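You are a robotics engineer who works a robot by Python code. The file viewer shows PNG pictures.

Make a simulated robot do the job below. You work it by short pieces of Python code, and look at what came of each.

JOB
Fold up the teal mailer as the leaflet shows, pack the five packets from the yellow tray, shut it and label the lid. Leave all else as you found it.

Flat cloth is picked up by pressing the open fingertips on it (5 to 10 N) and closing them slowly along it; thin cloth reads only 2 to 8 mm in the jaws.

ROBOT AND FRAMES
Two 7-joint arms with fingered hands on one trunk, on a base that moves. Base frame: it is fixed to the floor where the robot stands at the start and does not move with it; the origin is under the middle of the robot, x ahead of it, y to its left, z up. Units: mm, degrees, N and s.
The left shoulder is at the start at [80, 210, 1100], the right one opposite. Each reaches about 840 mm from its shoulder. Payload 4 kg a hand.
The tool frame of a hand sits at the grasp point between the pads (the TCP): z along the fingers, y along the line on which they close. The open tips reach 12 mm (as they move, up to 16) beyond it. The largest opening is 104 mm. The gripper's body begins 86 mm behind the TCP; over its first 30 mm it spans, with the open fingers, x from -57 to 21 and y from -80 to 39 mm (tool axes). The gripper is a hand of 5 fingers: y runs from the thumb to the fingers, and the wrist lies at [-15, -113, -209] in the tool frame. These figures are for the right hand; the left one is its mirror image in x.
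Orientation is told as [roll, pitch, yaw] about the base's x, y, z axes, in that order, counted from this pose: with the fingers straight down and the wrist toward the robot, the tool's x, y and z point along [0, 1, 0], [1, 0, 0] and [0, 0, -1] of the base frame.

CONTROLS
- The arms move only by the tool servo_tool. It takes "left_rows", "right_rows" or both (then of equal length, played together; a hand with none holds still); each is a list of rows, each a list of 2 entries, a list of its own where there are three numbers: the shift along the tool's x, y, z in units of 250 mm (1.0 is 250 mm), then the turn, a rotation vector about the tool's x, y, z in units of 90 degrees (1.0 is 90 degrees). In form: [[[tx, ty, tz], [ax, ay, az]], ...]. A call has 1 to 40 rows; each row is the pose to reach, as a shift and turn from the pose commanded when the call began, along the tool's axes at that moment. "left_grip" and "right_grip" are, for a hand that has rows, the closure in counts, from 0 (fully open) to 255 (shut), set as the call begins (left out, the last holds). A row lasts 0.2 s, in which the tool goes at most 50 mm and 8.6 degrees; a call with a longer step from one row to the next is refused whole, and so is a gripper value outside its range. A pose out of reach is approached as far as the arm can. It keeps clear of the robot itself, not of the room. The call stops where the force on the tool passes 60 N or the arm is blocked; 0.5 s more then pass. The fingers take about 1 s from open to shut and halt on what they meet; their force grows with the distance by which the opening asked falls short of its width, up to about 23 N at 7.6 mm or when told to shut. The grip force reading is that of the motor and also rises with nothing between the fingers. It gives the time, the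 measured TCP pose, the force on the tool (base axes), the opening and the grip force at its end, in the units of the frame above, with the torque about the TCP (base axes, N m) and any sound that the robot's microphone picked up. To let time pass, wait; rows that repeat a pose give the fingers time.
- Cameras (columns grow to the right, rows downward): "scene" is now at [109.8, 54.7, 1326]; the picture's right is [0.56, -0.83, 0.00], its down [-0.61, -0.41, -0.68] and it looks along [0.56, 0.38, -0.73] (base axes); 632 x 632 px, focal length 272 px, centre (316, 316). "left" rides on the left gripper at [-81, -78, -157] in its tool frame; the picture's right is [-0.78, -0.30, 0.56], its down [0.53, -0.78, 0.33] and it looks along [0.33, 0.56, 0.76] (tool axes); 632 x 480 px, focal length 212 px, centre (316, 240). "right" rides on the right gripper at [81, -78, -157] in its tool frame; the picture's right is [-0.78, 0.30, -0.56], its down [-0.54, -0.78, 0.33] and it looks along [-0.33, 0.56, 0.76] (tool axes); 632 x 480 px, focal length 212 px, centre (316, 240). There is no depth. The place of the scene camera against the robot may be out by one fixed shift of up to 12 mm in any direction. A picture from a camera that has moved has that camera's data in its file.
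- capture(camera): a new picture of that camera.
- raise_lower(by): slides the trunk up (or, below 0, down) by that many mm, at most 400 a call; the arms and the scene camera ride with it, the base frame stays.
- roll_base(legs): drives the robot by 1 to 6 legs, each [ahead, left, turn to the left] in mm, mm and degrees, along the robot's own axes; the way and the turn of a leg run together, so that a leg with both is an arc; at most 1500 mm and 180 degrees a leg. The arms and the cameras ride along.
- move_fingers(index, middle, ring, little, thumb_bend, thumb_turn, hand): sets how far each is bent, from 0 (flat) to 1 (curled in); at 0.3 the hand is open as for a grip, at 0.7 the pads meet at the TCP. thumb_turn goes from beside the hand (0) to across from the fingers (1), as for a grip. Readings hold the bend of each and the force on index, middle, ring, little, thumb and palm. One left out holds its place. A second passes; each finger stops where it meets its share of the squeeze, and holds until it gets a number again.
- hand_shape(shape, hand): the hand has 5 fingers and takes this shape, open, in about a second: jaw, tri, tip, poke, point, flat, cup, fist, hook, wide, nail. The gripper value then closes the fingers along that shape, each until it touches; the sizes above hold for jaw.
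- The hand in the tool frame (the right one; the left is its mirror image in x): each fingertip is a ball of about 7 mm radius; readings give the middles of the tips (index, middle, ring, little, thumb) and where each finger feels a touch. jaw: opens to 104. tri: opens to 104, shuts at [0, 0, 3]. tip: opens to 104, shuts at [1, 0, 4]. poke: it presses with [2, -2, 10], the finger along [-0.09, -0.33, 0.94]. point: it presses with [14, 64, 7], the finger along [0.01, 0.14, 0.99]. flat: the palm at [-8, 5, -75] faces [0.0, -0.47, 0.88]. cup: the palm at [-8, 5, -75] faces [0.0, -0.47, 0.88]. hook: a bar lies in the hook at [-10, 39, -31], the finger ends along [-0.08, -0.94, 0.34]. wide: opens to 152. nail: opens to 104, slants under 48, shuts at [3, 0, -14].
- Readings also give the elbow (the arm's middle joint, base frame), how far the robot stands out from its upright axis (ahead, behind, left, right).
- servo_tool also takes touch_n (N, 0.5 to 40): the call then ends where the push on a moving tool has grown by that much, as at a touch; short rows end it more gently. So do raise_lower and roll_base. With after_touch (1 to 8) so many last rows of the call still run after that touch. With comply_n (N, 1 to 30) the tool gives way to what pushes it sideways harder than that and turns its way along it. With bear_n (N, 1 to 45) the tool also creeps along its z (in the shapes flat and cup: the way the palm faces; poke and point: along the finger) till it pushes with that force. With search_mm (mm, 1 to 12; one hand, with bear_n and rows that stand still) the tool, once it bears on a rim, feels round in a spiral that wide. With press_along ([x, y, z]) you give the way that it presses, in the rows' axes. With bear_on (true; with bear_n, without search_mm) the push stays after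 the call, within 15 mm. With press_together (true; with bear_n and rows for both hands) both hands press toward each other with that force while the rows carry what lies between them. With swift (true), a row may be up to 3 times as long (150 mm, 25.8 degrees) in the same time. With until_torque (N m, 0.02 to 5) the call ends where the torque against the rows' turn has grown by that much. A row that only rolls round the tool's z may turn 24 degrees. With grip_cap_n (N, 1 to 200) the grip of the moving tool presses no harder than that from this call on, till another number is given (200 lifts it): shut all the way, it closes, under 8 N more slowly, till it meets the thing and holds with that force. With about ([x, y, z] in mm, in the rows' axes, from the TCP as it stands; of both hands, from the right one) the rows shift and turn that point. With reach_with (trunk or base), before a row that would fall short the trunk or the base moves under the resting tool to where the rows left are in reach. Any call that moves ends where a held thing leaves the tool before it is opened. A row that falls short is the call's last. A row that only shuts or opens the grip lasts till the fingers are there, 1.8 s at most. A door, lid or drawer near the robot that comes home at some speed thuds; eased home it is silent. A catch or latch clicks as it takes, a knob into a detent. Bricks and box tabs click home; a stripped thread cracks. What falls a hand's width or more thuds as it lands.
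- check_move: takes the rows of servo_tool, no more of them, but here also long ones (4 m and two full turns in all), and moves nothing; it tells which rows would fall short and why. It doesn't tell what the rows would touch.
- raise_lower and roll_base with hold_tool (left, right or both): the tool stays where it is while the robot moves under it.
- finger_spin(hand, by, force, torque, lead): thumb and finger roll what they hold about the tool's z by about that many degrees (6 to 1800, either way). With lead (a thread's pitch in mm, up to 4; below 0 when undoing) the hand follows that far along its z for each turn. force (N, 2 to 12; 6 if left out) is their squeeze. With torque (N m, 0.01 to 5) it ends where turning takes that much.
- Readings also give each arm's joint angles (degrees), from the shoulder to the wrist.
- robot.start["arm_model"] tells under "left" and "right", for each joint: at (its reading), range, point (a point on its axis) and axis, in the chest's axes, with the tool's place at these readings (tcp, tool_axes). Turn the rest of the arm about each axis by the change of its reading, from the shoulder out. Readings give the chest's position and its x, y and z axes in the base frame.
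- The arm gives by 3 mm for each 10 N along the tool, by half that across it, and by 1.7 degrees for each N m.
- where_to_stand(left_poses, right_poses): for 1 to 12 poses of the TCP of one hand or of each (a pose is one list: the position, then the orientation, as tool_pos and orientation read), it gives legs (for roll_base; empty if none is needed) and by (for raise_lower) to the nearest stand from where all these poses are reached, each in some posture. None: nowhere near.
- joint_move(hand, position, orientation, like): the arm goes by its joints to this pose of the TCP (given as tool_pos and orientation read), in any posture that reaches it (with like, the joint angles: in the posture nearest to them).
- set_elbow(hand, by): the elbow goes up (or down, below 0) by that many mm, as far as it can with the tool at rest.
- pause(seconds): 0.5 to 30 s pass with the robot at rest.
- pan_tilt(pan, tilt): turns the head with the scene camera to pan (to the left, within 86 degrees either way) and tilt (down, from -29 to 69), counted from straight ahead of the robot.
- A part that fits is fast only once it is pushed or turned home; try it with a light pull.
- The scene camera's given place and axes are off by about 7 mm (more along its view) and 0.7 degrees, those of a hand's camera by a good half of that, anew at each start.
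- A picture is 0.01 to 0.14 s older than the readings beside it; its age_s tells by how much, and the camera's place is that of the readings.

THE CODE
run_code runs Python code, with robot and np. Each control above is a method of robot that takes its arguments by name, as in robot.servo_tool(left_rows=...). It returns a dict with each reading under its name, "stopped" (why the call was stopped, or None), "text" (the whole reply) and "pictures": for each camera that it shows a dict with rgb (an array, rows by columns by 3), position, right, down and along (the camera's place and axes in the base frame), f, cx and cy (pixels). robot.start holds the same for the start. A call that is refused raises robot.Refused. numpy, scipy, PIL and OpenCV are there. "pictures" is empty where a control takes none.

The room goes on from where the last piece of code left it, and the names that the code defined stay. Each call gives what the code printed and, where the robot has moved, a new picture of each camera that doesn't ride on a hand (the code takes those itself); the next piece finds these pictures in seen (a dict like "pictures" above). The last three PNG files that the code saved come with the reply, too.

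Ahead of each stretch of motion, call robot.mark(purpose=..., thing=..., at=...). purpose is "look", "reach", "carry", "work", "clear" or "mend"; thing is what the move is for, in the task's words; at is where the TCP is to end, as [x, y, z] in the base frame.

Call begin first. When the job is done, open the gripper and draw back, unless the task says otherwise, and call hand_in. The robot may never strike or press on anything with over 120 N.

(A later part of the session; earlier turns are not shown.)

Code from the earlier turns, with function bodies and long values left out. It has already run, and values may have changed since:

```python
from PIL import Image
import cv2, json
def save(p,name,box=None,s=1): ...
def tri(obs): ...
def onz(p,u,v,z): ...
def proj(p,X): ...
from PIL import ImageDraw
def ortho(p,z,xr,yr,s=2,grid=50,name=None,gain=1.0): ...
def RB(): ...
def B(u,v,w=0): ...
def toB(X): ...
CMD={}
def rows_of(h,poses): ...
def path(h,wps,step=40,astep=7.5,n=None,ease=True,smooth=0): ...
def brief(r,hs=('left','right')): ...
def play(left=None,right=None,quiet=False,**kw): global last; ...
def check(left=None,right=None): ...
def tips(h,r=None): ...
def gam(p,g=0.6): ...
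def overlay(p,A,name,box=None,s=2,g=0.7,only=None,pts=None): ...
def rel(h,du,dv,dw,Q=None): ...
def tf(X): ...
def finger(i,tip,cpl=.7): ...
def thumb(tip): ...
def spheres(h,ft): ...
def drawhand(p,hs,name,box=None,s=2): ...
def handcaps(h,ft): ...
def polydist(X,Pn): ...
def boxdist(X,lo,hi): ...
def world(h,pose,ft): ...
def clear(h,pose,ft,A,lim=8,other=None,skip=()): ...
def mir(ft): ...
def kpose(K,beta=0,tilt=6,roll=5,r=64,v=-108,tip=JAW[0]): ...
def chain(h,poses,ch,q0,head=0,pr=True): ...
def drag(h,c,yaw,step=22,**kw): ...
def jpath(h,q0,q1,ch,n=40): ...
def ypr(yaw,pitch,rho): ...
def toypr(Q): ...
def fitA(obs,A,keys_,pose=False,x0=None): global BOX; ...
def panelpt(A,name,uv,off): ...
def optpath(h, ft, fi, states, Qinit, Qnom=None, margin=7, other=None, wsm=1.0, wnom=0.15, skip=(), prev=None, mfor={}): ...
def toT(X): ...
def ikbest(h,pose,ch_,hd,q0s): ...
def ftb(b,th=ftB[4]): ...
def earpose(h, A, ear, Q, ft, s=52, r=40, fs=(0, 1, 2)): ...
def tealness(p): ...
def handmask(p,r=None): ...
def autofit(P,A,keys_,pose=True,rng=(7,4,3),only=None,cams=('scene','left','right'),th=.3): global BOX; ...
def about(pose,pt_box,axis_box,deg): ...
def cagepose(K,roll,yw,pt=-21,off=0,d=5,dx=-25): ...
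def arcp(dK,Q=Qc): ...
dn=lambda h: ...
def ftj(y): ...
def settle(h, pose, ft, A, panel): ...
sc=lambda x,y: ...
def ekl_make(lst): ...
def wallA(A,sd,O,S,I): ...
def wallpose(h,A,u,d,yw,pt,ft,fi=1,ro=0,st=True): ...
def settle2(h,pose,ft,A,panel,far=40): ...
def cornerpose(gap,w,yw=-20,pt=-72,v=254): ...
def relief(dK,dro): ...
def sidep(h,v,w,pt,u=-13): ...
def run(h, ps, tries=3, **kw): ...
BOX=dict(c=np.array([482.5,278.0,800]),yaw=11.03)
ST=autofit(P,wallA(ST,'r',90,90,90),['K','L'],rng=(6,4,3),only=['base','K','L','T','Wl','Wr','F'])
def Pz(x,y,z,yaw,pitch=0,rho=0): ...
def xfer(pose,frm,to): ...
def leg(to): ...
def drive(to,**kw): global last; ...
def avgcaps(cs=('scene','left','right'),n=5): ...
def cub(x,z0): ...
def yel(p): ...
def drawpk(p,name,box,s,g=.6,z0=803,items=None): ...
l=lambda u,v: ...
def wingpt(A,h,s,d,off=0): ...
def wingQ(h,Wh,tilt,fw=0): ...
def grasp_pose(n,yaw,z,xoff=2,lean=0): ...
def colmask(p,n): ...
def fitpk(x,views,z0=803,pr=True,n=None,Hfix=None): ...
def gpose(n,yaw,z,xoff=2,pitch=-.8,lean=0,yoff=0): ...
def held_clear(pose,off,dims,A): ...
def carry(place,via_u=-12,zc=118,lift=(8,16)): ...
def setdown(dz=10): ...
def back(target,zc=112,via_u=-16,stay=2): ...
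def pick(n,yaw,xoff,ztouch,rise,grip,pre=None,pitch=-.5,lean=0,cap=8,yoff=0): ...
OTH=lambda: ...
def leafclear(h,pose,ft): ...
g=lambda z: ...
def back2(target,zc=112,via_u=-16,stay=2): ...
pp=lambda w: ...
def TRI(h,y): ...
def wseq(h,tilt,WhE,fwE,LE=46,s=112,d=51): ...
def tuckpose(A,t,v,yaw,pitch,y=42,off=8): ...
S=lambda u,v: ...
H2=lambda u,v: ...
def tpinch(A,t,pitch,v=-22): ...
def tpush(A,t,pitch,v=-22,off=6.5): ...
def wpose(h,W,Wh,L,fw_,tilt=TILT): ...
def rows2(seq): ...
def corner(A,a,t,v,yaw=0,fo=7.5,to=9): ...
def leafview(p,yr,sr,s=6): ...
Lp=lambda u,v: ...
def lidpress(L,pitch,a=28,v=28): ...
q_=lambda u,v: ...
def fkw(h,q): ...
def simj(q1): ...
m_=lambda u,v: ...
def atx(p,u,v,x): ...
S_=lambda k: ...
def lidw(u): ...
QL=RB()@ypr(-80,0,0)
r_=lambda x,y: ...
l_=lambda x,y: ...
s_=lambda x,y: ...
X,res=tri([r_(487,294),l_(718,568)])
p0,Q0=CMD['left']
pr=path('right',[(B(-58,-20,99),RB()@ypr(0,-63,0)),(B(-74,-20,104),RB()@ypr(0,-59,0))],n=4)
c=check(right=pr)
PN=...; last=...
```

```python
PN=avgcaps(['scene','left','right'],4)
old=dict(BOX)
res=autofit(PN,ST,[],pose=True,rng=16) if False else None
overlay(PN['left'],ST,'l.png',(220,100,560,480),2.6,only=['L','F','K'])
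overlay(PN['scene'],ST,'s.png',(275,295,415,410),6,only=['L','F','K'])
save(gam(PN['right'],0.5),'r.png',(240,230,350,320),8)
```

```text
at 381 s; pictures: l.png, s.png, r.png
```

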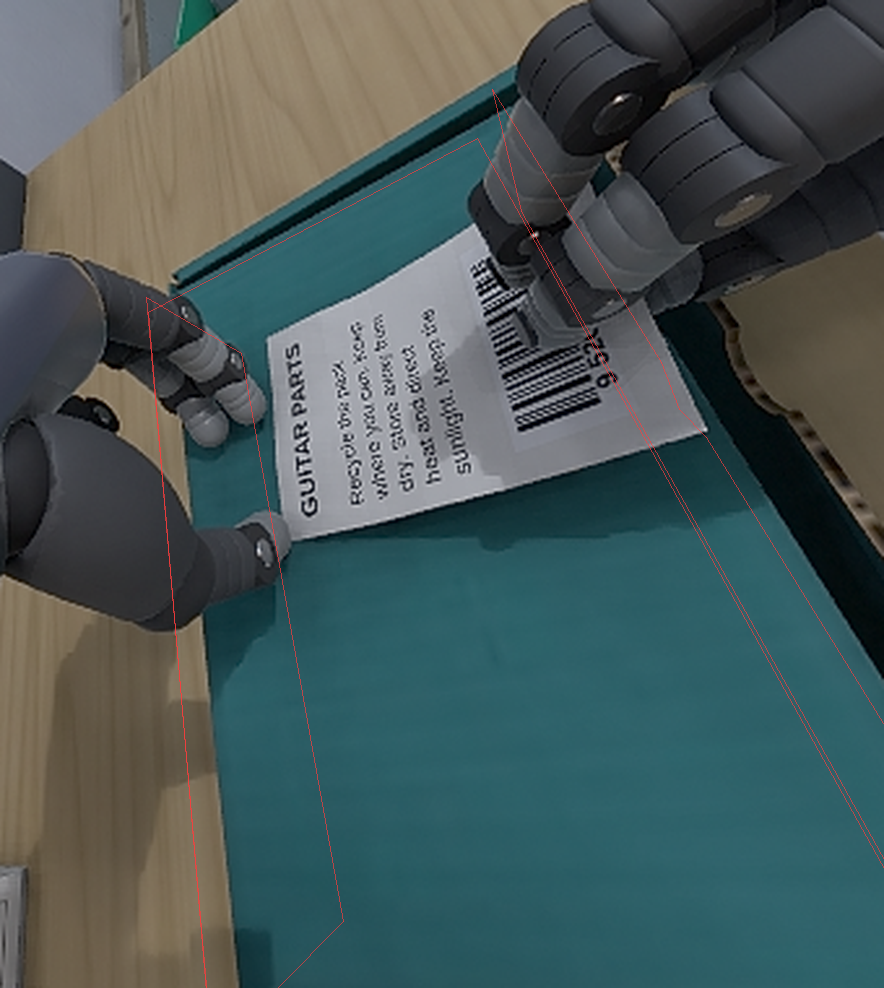

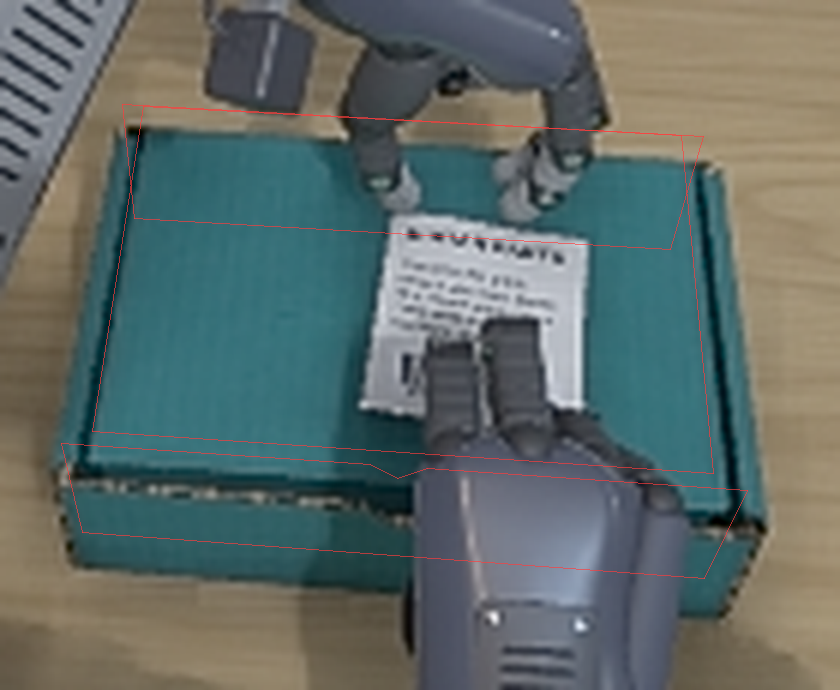

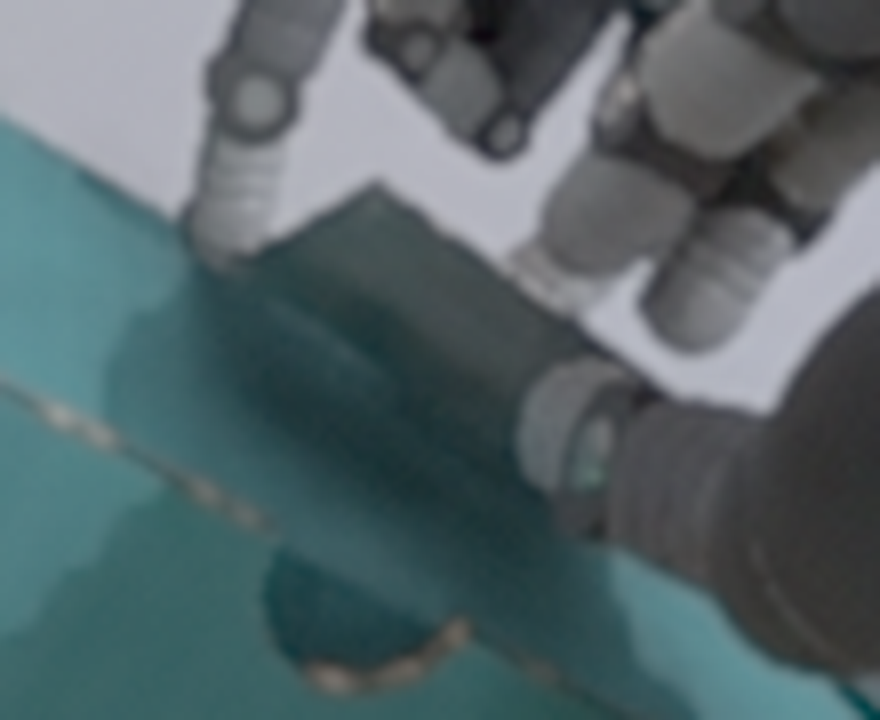

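```python
BOX=dict(c=B(-14,-2,0),yaw=old['yaw'])
ST=autofit(PN,ST,['L','F'],pose=True,rng=(5,3,3))
print('shift',toB(old['c']))
r_=lambda x,y:(PN['right'],240+x/8,230+y/8)
l_=lambda x,y:(PN['left'],220+x/2.6,100+y/2.6)
s_=lambda x,y:(PN['scene'],275+x/6,295+y/6)
for nm,obs in [('near-left',[r_(378,178),l_(707,431),s_(358,405)]),('far-right',[l_(266,337),s_(590,236)]),('far-left',[l_(287,543),s_(390,213)])]:
    X,res=tri(obs);print(nm,toB(X).round(1),res)
print(toB(onz(*l_(266,337),876.5)),toB(onz(*l_(287,543),876.5)))
print(toB(tips('right')).round(1));print(toB(tips('left')).round(1))
overlay(PN['left'],ST,'l.png',(220,100,560,480),2.6,only=['L','F','K'])
overlay(PN['scene'],ST,'s.png',(275,295,415,410),6,only=['L','F','K'])
print(last['text'])
```

```text
{'L': 93.2, 'F': 84.6} [527.1 525.7 800. ] 2.68 n {'scene': 69, 'left': 29, 'right': 42} {'base': 15, 'F': 19, 'K': 7, 'L': 6, 'T': 5, 'EFl': 9, 'Ol': 13, 'Sl': 2, 'EFr': 14, 'EKr': 6, 'Or': 22, 'Sr': 20, 'Wl': 1, 'Il': 1} med err 0.68
shift [12.2  2.8  0. ]
near-left [-66.6  17.7 109.8] [1.  0.7 0.8]
far-right [ 36.7 -68.8  76.2] [1. 1.]
far-left [40.8  9.2 79.8] [0.5 0.5]
[ 35.5 -67.8  76.5] [43.1  8.1 76.5]
[[ -53.2  -11.7  118.3]
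 [ -51.8  -27.5  116. ]
 [-123.7  -44.   133.9]
 [-129.   -54.9  134.3]
 [ -64.2  -20.2   97.9]]
[[ 44.6 -38.2  84.9]
 [ 62.2 -35.4  85.2]
 [ 71.4  -2.4 143.7]
 [ 82.9   1.  150.1]
 [ 44.8   8.1  85.2]]
time_s: 381.2
left_tool_pos: [576.6, 513.3, 888.9]
left_orientation: [0.3, -0.3, -76.7]
left_force: [-1.0, -0.9, 7.7]
left_still pressing with: 8
left_torque: [-0.11, -0.08, -0.01]
left_finger_gap: 31.4
left_grasp_force: 0.0
left_shape: tri
left_bend: [0.58, 0.58, 0.95, 0.96, 0.58, 1.0]
left_finger forces: [0.0, 6.9, 0.0, 0.0, 0.6, 0.0]
left_fingertips: [[-8.6, 22.3, 4.1], [9.2, 22.8, 3.9], [24.7, -7.6, -54.7], [36.6, -8.8, -61.1], [0.2, -23.2, 3.6]]
left_touch: [-, [12.9, 20.3, 11.3], -, -, [-2.6, -25.6, 12.0]]
left_joint angles: [-9.7, 49.7, -12.0, 67.3, 40.9, -92.9, -49.7]
left_elbow: [317.8, 715.5, 949.3]
right_tool_pos: [463.0, 503.2, 903.1]
right_orientation: [-0.7, -59.2, 3.3]
right_force: [0.1, -0.3, 0.2]
right_torque: [-0.02, 0.02, 0.01]
right_finger_gap: 10.3
right_grasp_force: 0.5
right_shape: fingers
right_bend: [0.61, 0.62, 1.0, 1.0, 0.73, 1.0]
right_finger forces: [0.0, 0.0, 0.1, 0.0, 0.7, 0.0]
right_fingertips: [[7.7, 19.2, 2.4], [-8.1, 17.8, 4.8], [-24.7, -3.7, -66.1], [-35.6, -6.1, -70.8], [-0.7, -4.0, 3.4]]
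right_touch: [-, -, -, -, [-0.7, 1.9, 0.5]]
right_joint angles: [-104.0, 76.4, 145.7, 110.5, -85.2, 55.8, 27.0]
right_elbow: [25.9, 597.0, 1102.1]
right joints allow a turn about the tool's z of: [30.0, 0.0]
trunk travel left (down, up): [-533.0, 307.0]
robot x, y, heading: [35.4, 524.8, 2.8]
stands out: [607.0, 270.0, 285.0, 288.0]
chest position: [33.5, 524.0, 1159.0]
chest axes: [[0.9987, 0.0507, -0.0011], [-0.0507, 0.9987, -0.0005], [0.0011, 0.0005, 1.0]]
head pan, tilt: [4.9, 48.0]
at 381 s; pictures: l.png, s.png
```

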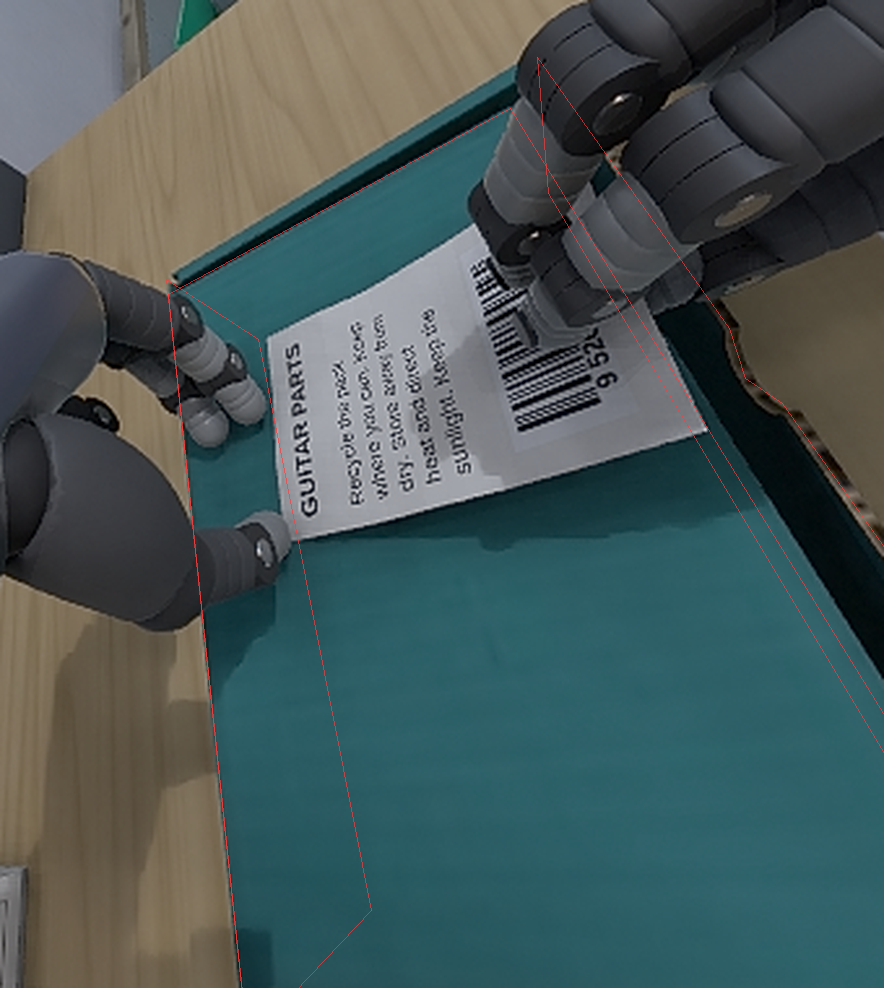

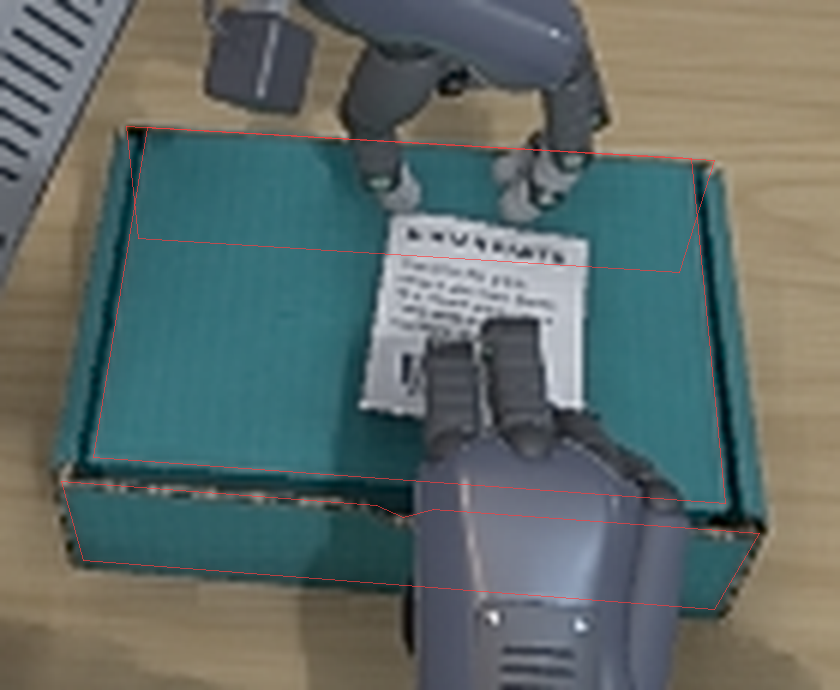

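```python
S_,N_=spheres('right',TRI('right',5))
for n in dict.fromkeys(N_):
    m=S_[N_==n];print(n,m[0].round(0),m[-1].round(0))
print(toB(CMD['right'][0]),toypr(RB().T@CMD['right'][1]),toB(CMD['left'][0]))
Y=lambda p,y=5:RB()@ypr(y,p,0)
lift=path('right',[(B(-56,-17.5,120),Y(-60,0)),(B(-42,-18,144),Y(-60,1)),(B(-32,-19,155),Y(-60,3)),(B(-17,-19.5,156),Y(-60,5))],step=14,smooth=1)
c=check(right=lift)
sv=CMD['right']
ps=path('right',[(B(-42,-18,144),Y(-60,1)),(B(-17,-19.5,156),Y(-60)),(B(-32,-19.5,120),Y(-55)),(B(-37,-19.5,97),Y(-45)),(B(-42,-19.5,90),Y(-25)),(B(-46,-19.5,88),Y(-5))],step=20)
c=check(right=ps)
```

```text
f0.0 [ 12.  30. -76.  10.] [ 10.  25. -33.  10.]
f0.1 [ 10.  25. -33.   8.] [  9.  15. -10.   8.]
f0.2 [  9.  15. -10.   7.] [8. 5. 4. 7.]
f1.0 [ -9.  31. -79.  10.] [ -9.  27. -34.  10.]
f1.1 [ -9.  27. -34.   8.] [ -9.  16. -10.   8.]
f1.2 [ -9.  16. -10.   7.] [-9.  5.  4.  7.]
f2.0 [-28.  29. -79.  10.] [-26.  21. -37.  10.]
f2.1 [-26.  21. -37.   8.] [-26.  -3. -42.   8.]
f2.2 [-26.  -3. -42.   7.] [-25.  -8. -58.   7.]
f3.0 [-45.  24. -82.  10.] [-41.  18. -48.  10.]
f3.1 [-41.  18. -48.   8.] [-39.  -1. -50.   8.]
f3.2 [-39.  -1. -50.   7.] [-37.  -8. -64.   7.]
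t.0 [  0. -27. -93.  15.] [  2. -23. -47.  15.]
t.1 [  2. -23. -47.  10.] [  2. -16. -16.  10.]
t.2 [  2. -16. -16.   8.] [ 0. -5.  3.  8.]
palm [  8.  22. -84.  16.] [ -28.  -35. -122.   16.]
ring [ -15.  -58. -137.   33.] [ -15.  -85. -172.   33.]
wrist [ -30. -113. -209.   42.] [   0. -113. -209.   42.]
cam [  85.  -83. -164.   23.] [  85.  -83. -164.   23.]
brk [  10.  -72. -155.    9.] [  85.  -83. -164.    9.]
[-61.7 -17.5 104. ] [  0.2 -59.   -0. ] [ 49.  -15.5  88. ]
every row is in reach
right fingertips at the last pose, as now bent (base frame): [[521.0, 515.0, 970.0], [523.0, 498.0, 969.0], [455.0, 473.0, 984.0], [451.0, 461.0, 985.0], [510.0, 505.0, 949.0]]
right hand would fall short: row 10, 11, 12, 13, 14 (row 10: the arm would meet the robot's body; short by 3.0 mm and 7.0 degrees; another posture of the arm reaches the last pose; with reach_with the robot looks for a place from which the rows are in reach)
right fingertips at the last pose, as now bent (base frame): [[499.0, 514.0, 886.0], [501.0, 497.0, 885.0], [475.0, 478.0, 952.0], [474.0, 467.0, 957.0], [477.0, 503.0, 883.0]]
at 381 s; pictures: scene
```

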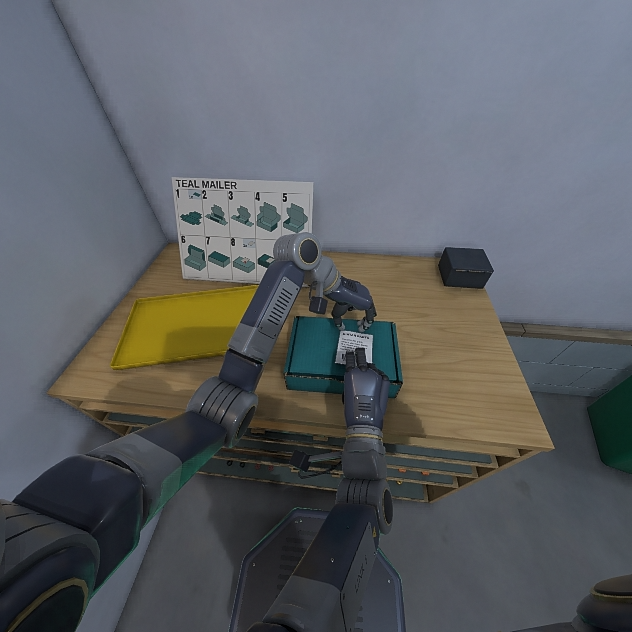

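```python
am=robot.start['arm_model']['right']
print(am if len(str(am))<2500 else str(am)[:2500])
def chk(h,ps):
    t=robot.check_move(**{h+'_rows':rows_of(h,ps)})['text'].split('\n')[0];return t
base=[(B(-42,-18,144),Y(-60,1)),(B(-17,-19.5,156),Y(-60)),(B(-32,-19.5,120),Y(-58))]
for pit,yw,rho in[(-55,5,0),(-50,5,0),(-45,5,0),(-40,5,0),(-40,15,0),(-40,-10,0),(-40,5,20),(-40,5,-20),(-55,5,30),(-55,5,-30),(-25,25,0),(-25,5,30),(-25,5,-30)]:
    ps=path('right',base+[(B(-39,-19.5,94),Y(-55)),(B(-39,-19.5,94),RB()@ypr(yw,pit,rho))],step=20)
    print(pit,yw,rho,len(ps),chk('right',ps)[:170])
```

```text
{'at': [-36.22, 52.23, -2.65, 95.0, -22.06, -115.07, 23.18], 'range': [[-107.0, 107.0], [-66.0, 124.0], [-147.0, 147.0], [2.0, 147.0], [-164.0, 164.0], [-115.0, 115.0], [-172.0, 172.0]], 'point': [[77.6, -211.8, 69.9], [77.7, -211.6, -0.1], [135.2, -169.5, -55.0], [260.1, -79.2, -199.0], [285.6, -55.1, -107.5], [368.7, 17.4, 64.2], [411.0, 17.5, 8.4]], 'axis': [[0.0021, 0.0015, -1.0], [0.5909, -0.8067, 0.0], [0.639, 0.468, -0.6105], [0.6131, -0.7892, 0.0367], [0.4072, 0.3554, 0.8414], [0.3139, -0.9195, 0.2365], [0.6043, 0.0014, -0.7967]], 'slides': [False, False, False, False, False, False, False], 'tcp': [482.8, 32.8, -144.7], 'tool_axes': [[-0.0004, 1.0, 0.0015], [1.0, 0.0004, 0.0032], [0.0032, 0.0015, -1.0]]}
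-55 5 0 8 every row is in reach
-50 5 0 9 every row is in reach
-45 5 0 10 every row is in reach
-40 5 0 10 every row is in reach
-40 15 0 11 every row is in reach
-40 -10 0 11 right hand would fall short: row 10, 11 (row 10: the arm would meet the robot's body; short by 0.0 mm and 4.0 degrees; another posture of the arm reaches the last pose; w
-40 5 20 12 every row is in reach
-40 5 -20 12 every row is in reach
-55 5 30 12 every row is in reach
-55 5 -30 12 every row is in reach
-25 25 0 13 right hand would fall short: row 12, 13 (row 12: joint 5 at its end (1 is at the shoulder); short by 0.0 mm and 4.0 degrees; another posture of the arm reaches the last p
-25 5 30 14 right hand would fall short: row 13 (row 13: the arm would meet the robot's body; short by 0.0 mm and 6.0 degrees; another posture of the arm reaches the last pose; with 
-25 5 -30 14 right hand would fall short: row 12, 13, 14 (row 12: the arm would meet the robot's body; short by 0.0 mm and 4.0 degrees; another posture of the arm reaches the last pos
at 381 s; pictures: scene
```

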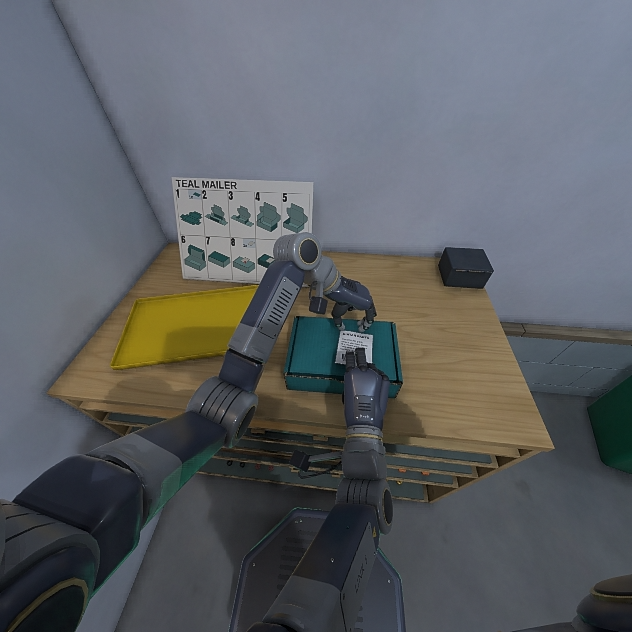

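```python
robot.mark(purpose='mend',thing='label',at=lift[-1][0].round().tolist())
pl=path('left',[(B(52,-16,104),QL),(B(60,-16,130),QL)],n=4)
pr=[CMD['right']]*3+lift[:4]
r=play(left=pl,right=pr,right_grip=255,grip_cap_n=9)
PN=avgcaps(['scene','left','right'],2)
save(gam(PN['right'],0.6),'r.png',(150,170,400,370),3.5)
save(gam(PN['left'],0.7),'l.png',(220,100,520,380),3)
save(gam(PN['scene'],0.8),'s.png',(280,290,410,410),6)
print([toB(p).round() for p,_ in lift])
```

```text
t 383.1 stopped: None
  left pos [587.0, 514.0, 925.8] box [ 59.3 -14.5 125.8] ori [-0.2, 0.1, -77.2] F [0.0, 0.5, -0.2] gap 31.3 ff [0.0, 0.0, 0.1, 0.0, 0.0, 0.0]
  right pos [486.0, 504.4, 944.4] box [-42.  -19.3 144.4] ori [-0.5, -60.1, 3.6] F [-0.6, -0.2, 0.1] gap 0.1 ff [3.7, 4.2, 0.0, 0.0, 6.9, 0.1]
   right_touch [[8.9, 1.2, 3.3], [-9.7, -0.5, 2.6], None, None, [-0.5, -0.1, 2.7]]
   left joints allow a turn about the tool's z of [60.0, -180.0]
   right joints allow a turn about the tool's z of [10.0, -10.0]
[array([-59., -18., 111.]), array([-55., -18., 121.]), array([-49., -18., 132.]), array([-42., -18., 143.]), array([-34., -19., 151.]), array([-24., -19., 155.]), array([-17., -19., 156.])]
at 383 s; pictures: scene, r.png, l.png, s.png
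```

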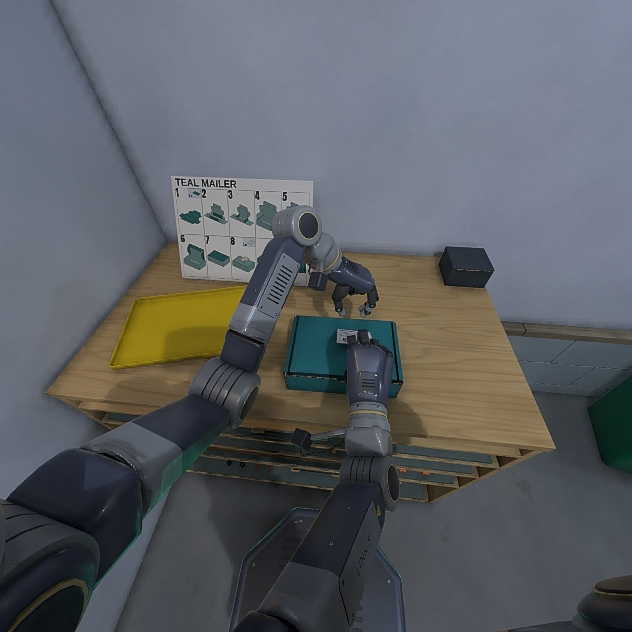

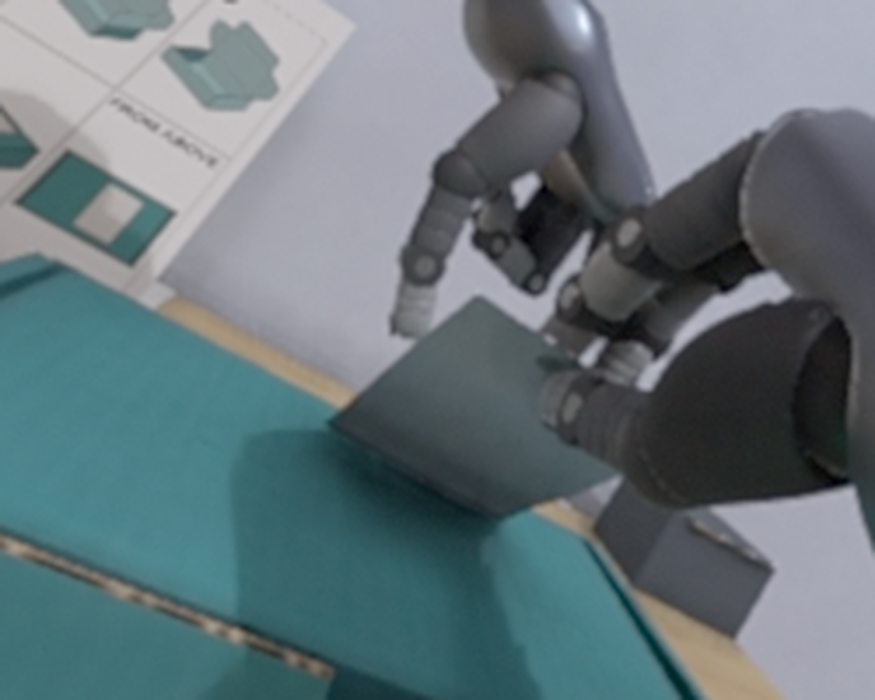

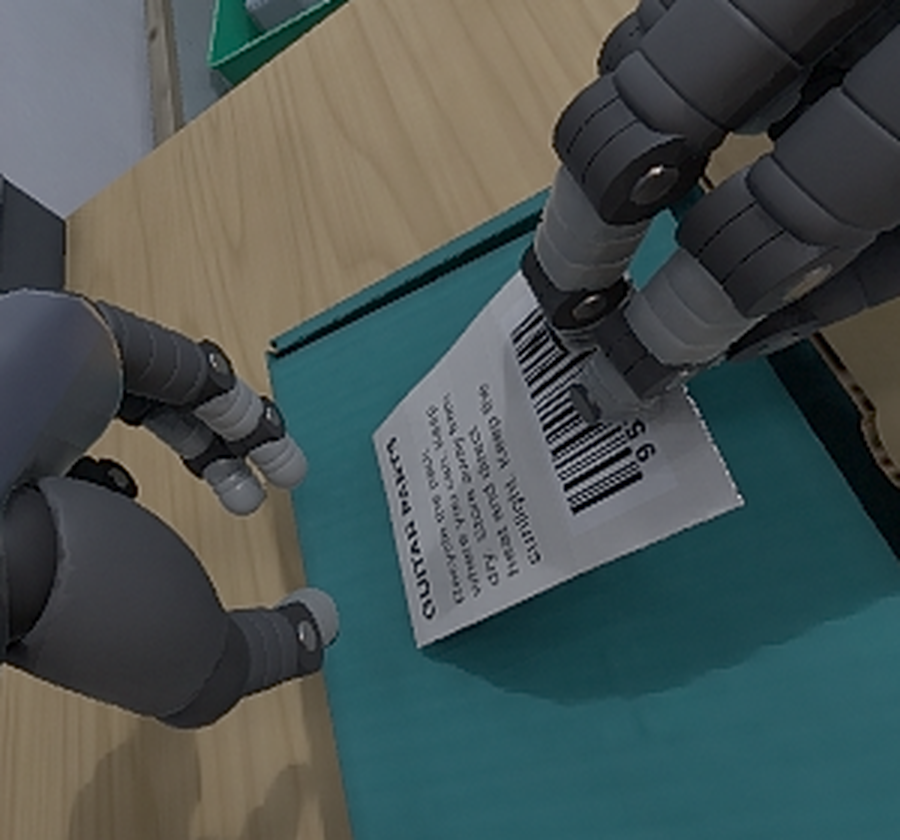

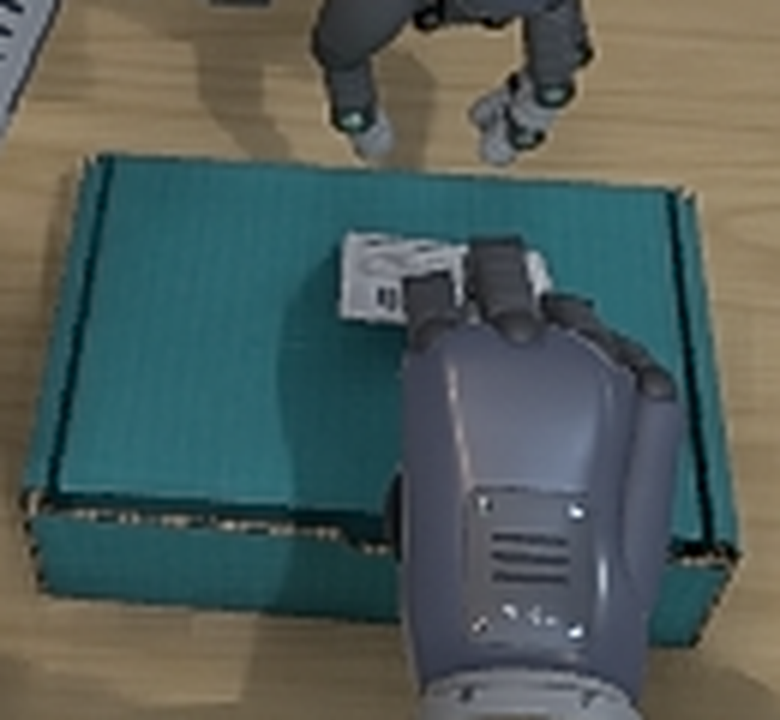

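```python
r_=lambda x,y:(PN['right'],150+x/3.5,170+y/3.5)
l_=lambda x,y:(PN['left'],220+x/3,100+y/3)
s_=lambda x,y:(PN['scene'],280+x/6,290+y/6)
for nm,obs in [('near-left',[r_(478,295),l_(745,503),s_(341,318)]),('far-left',[r_(327,422),l_(419,649),s_(345,233)]),('far-right',[r_(497,521),l_(372,438)])]:
    X,res=tri(obs);print(nm,toB(X).round(1),res)
overlay(PN['scene'],ST,'s.png',(275,295,415,410),6,only=['L','F','K'])
```

```text
near-left [-46.8  16.6 149. ] [0.6 0.6 0.8]
far-left [42.7 15.4 81.3] [0.5 0.6 0.8]
far-right [ 41.7 -59.6  78.2] [0.3 0.3]
at 383 s; pictures: s.png
```

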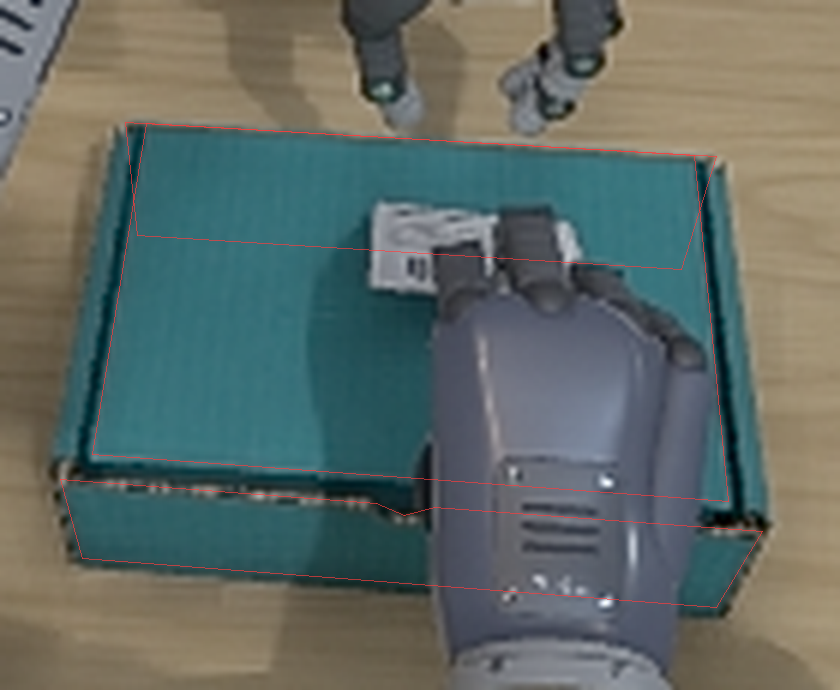

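```python
pr=path('right',[(B(-32,-17,148),Y(-60,1.7)),(B(-26,-16.5,144),Y(-60,1.7)),(B(-33,-16.8,126),Y(-59,1.7)),(B(-38,-17.3,111),Y(-57.5,1.7)),(B(-40.5,-17.6,99.5),Y(-56,1.7))],n=9)
p0,_=CMD['left']
pl=[(p0,QL)]*3+path('left',[(B(46,-18,120),QL),(B(34,-19.5,103),QL)],n=6)
print([clear('right',b,TRI('right',5),ST,lim=6)[:2] for b in pr[-2:]],[clear('right',pr[-1],TRI('right',y),ST,lim=6)[:3] for y in(12,18,24)])
print([clear('left',a,TRI('left',23),ST,lim=6,other=('right',b,TRI('right',5))) for a,b in zip(pl,pr)])
c=check(left=pl,right=pr)
if 'every row is in reach' in c['text']:
    robot.mark(purpose='mend',thing='label',at=pr[-1][0].round().tolist())
    r=play(left=pl,right=pr)
    PN=avgcaps(['scene','left','right'],2)
    save(gam(PN['right'],0.6),'r.png',(150,170,400,370),3.5)
    save(gam(PN['left'],0.7),'l.png',(220,100,520,380),3)
    def orthoB(p,w,name,ur=(-100,100),vr=(-135,135),s=3.2,gain=1.4,rect=True):
        us=np.arange(ur[1],ur[0],-1/s);vs=np.arange(vr[1],vr[0],-1/s);U,V=np.meshgrid(us,vs,indexing='ij')
        W=(lidw(U) if w is None else np.full_like(U,w))
        uv=proj(p,BOX['c']+np.stack([U,V,W],-1)@RB().T).astype(np.float32)
        im=cv2.remap(np.asarray(p['rgb']).astype(np.uint8),uv[...,0]-.5,uv[...,1]-.5,cv2.INTER_CUBIC)
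        im=Image.fromarray(np.clip(im*float(gain),0,255).astype(np.uint8));d=ImageDraw.Draw(im,'RGBA')
        f=lambda u,v:((vr[1]-v)*s,(ur[1]-u)*s)
        if rect:
            d.line([f(57,18),f(57,-57.5),f(-57,-57.5),f(-57,18),f(57,18)],fill=(255,60,60,200))
            d.line([f(80,112),f(80,-112),f(-72,-112),f(-72,112),f(80,112)],fill=(255,255,0,160))
        im.save(name)
    orthoB(PN['left'],None,'o.png')
```

```text
[[], []] [[], [(1, 't.1', 'L'), (2, 't.1', 'T'), (2, 't.2', 'L')], [(-3, 't.2', 'L'), (-2, 't.1', 'L'), (-2, 't.1', 'T')]]
[[], [], [], [], [], [], [], [], []]
every row is in reach
left fingertips at the last pose, as now bent (base frame): [[558.0, 485.0, 895.0], [576.0, 488.0, 895.0], [585.0, 522.0, 954.0], [596.0, 525.0, 960.0], [557.0, 531.0, 896.0]]
right fingertips at the last pose, as now bent (base frame): [[493.0, 515.0, 901.0], [493.0, 497.0, 901.0], [433.0, 477.0, 927.0], [430.0, 466.0, 930.0], [486.0, 506.0, 892.0]]
t 385.3 stopped: None
  left pos [562.2, 508.2, 898.4] box [ 34.3 -19.1  98.4] ori [-0.2, 0.1, -77.2] F [0.2, 0.1, -1.0] gap 31.3 ff [0.0, 0.1, 0.0, 0.1, 0.0, 0.0]
  right pos [486.4, 507.7, 897.3] box [-41.5 -16.1  97.3] ori [-0.5, -56.3, 4.6] F [1.6, 0.1, 1.1] gap 0.1 ff [3.8, 4.3, 0.0, 0.0, 7.4, 0.1]
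   right_touch [[9.4, 0.9, 4.0], [-8.4, 0.6, 3.5], None, None, [-0.1, -0.3, 3.3]]
   left joints allow a turn about the tool's z of [70.0, -180.0]
   right joints allow a turn about the tool's z of [20.0, -20.0]
at 385 s; pictures: scene, r.png, l.png, o.png
```

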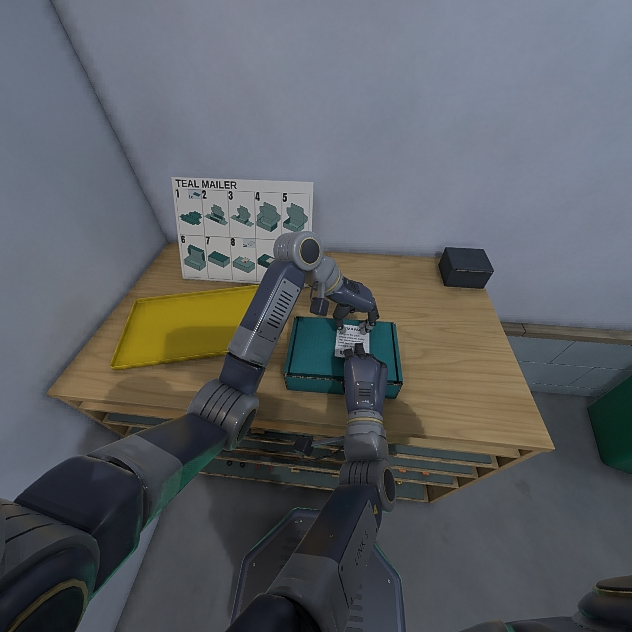

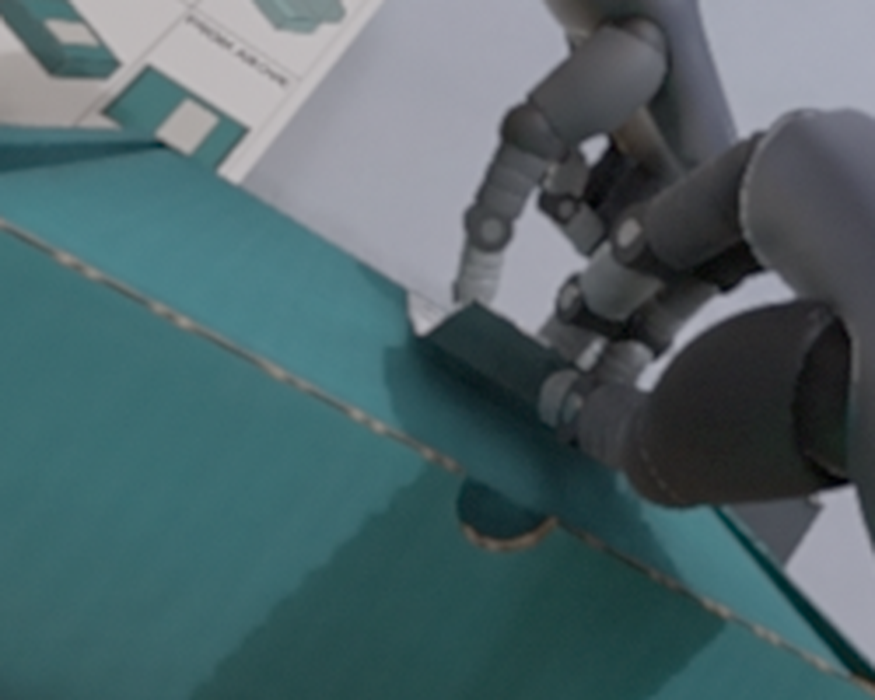

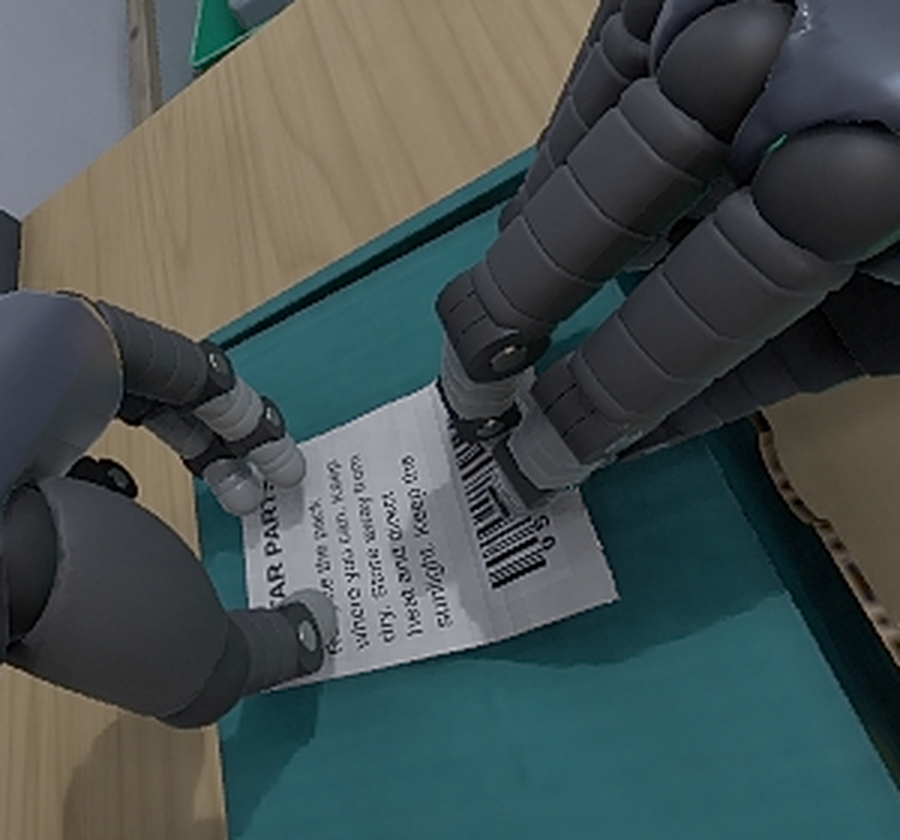

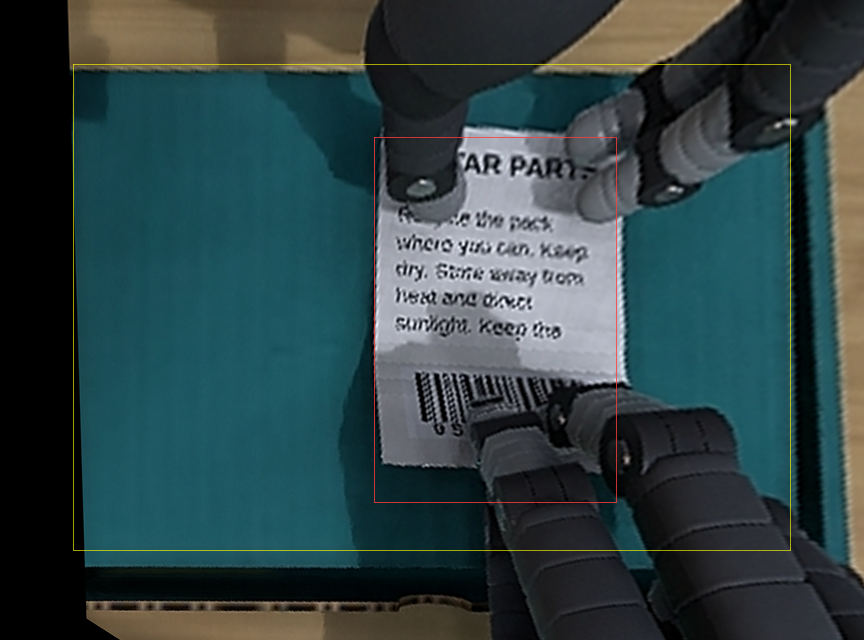

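```python
p0,Q0=CMD['left']
robot.mark(purpose='work',thing='label',at=B(34,-19,88).round().tolist())
pr=path('right',[(B(-42,-18.3,102),Y(-56,3.8))],n=2)
r=play(left=[(p0-[0,0,d],Q0) for d in (3,7,11,15,18,21)],right=pr,touch_n=2.5)
print(toB(CMD['right'][0]),toypr(RB().T@CMD['right'][1]))
if toB(r['left_tool_pos'])[2]<91.5:
    p0,Q0=CMD['left']
    r=play(left=[(p0,Q0)]*4,bear_n=9,bear_on=True)
    PN=avgcaps(['left'],2);orthoB(PN['left'],None,'o.png')
```

```text
t 386.8 stopped: stopped in row 5 (left hand): the force on the tool changed by as much as was asked; the commanded pose now lies on the row's line, as far along as the tool got
  left pos [563.3, 508.1, 889.9] box [ 35.4 -19.3  89.9] ori [-0.2, 0.1, -77.2] F [0.1, 1.1, 0.9] gap 31.4 ff [0.1, 0.4, 0.0, 0.0, 0.0, 0.1]
  right pos [484.0, 503.3, 900.2] box [-44.1 -20.4 100.2] ori [-0.6, -56.1, 6.9] F [-0.3, -0.2, 0.0] gap 0.1 ff [3.7, 4.3, 0.1, 0.0, 7.7, 0.1]
   left_touch [None, [13.4, 21.0, 11.7], None, None, None]
   right_touch [[9.7, 0.5, 4.0], [-9.0, -0.4, 2.9], None, None, [-0.2, 0.7, 3.1]]
   left joints allow a turn about the tool's z of [70.0, -180.0]
   right joints allow a turn about the tool's z of [20.0, -10.0]
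   stopped in row 5 (left hand) the force on the tool changed by as much as was asked; the commanded pose now lies on the row's line, as far along as the tool got
[-44.1 -20.4 100.2] [  3.7 -56.1  -0.3]
t 387.8 stopped: None
  left pos [562.9, 507.2, 888.9] box [ 34.9 -20.1  88.9] ori [0.1, -0.2, -77.2] F [-0.4, -1.1, 9.6] gap 31.8 ff [0.0, 5.5, 0.1, 0.0, 3.8, 0.0]
  right pos [483.6, 503.6, 900.3] box [-44.5 -20.  100.3] ori [-0.6, -56.1, 7.0] F [1.0, 0.3, -0.1] gap 0.1 ff [3.3, 5.2, 0.0, 0.0, 8.0, 0.0]
   left_mean force [-0.51, -0.51, 7.21]
   left_still pressing with 9
   left_touch [None, [13.0, 20.4, 11.1], None, None, [-4.5, -27.2, 11.6]]
   right_mean force [0.25, 0.84, 0.06]
   right_touch [[8.9, 0.2, 3.6], [-8.4, 0.1, 3.1], None, None, [0.0, 0.2, 3.3]]
   left joints allow a turn about the tool's z of [70.0, -190.0]
at 388 s; pictures: scene, o.png
```

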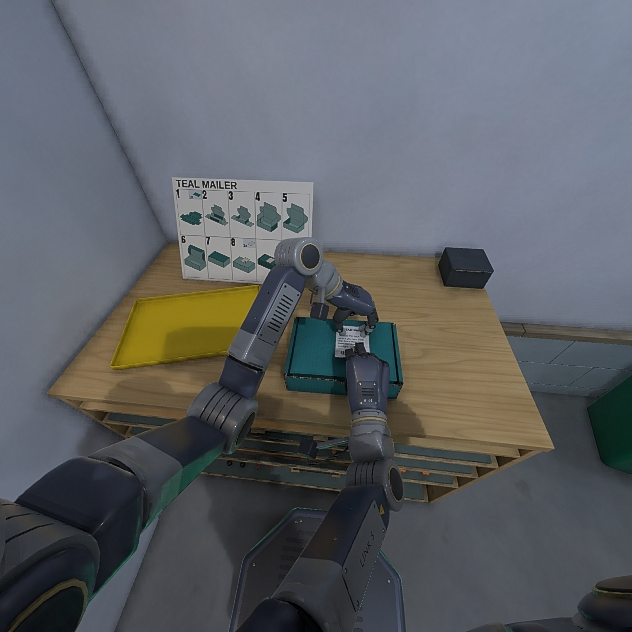

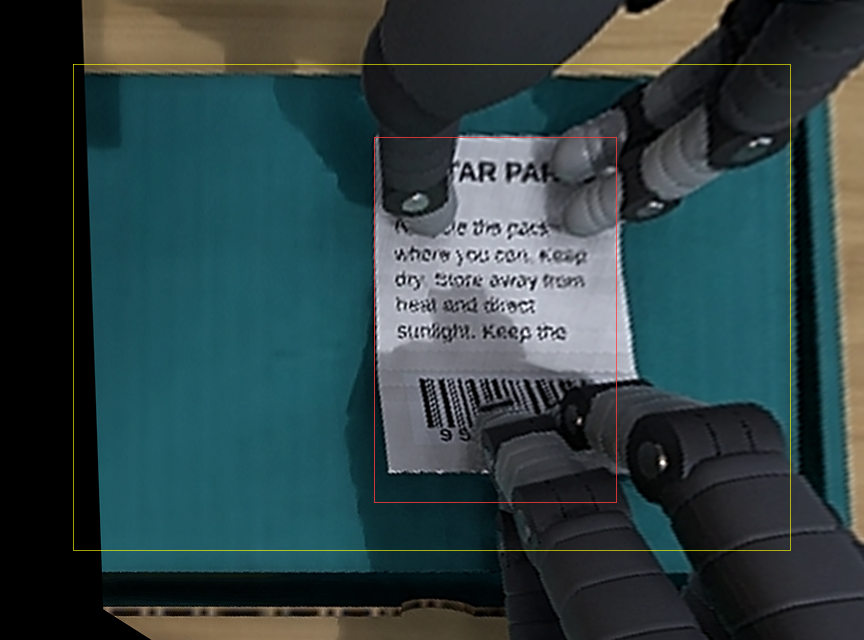

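```python
robot.mark(purpose='clear',thing='label',at=CMD['right'][0].round().tolist())
r=play(right=[CMD['right']]*2,right_grip=208)
print(toB(tips('right')).round(1),r['right_fingertips'])
PN=avgcaps(['left','right'],2)
save(gam(PN['right'],0.5),'r.png',(240,220,360,330),7)
save(gam(PN['left'],0.7),'l.png',(220,100,520,380),3)
```

```text
t 390.4 stopped: None
  left pos [563.2, 507.3, 888.7] box [ 35.2 -20.1  88.7] ori [0.1, -0.2, -77.2] F [-0.1, 1.3, 7.4] gap 31.9 ff [0.8, 3.4, 0.1, 0.0, 3.2, 0.0]
  right pos [485.0, 504.9, 900.4] box [-43.  -18.8 100.4] ori [-0.6, -56.1, 6.9] F [0.8, -0.3, -0.5] gap 19.0 ff [0.0, 0.1, 0.0, 0.1, 0.1, 0.0]
   left_mean force [-1.03, -0.34, 8.78]
   left_still pressing with 9
   left_touch [[-5.0, 24.3, 10.9], [12.7, 20.1, 11.3], None, None, [-4.6, -26.0, 12.3]]
   right_mean force [1.05, 0.28, -0.21]
   right joints allow a turn about the tool's z of [20.0, -10.0]
[[-31.4  -8.6 111.3]
 [-30.2 -26.6 112.2]
 [-90.9 -47.7 125.2]
 [-96.8 -58.5 128.6]
 [-50.  -19.5  84.7]] [[9.4, 15.9, 4.1], [-8.7, 16.6, 3.6], [-25.9, -7.2, -55.0], [-36.3, -8.1, -62.3], [-0.1, -17.0, 2.9]]
at 390 s; pictures: scene, r.png, l.png
```

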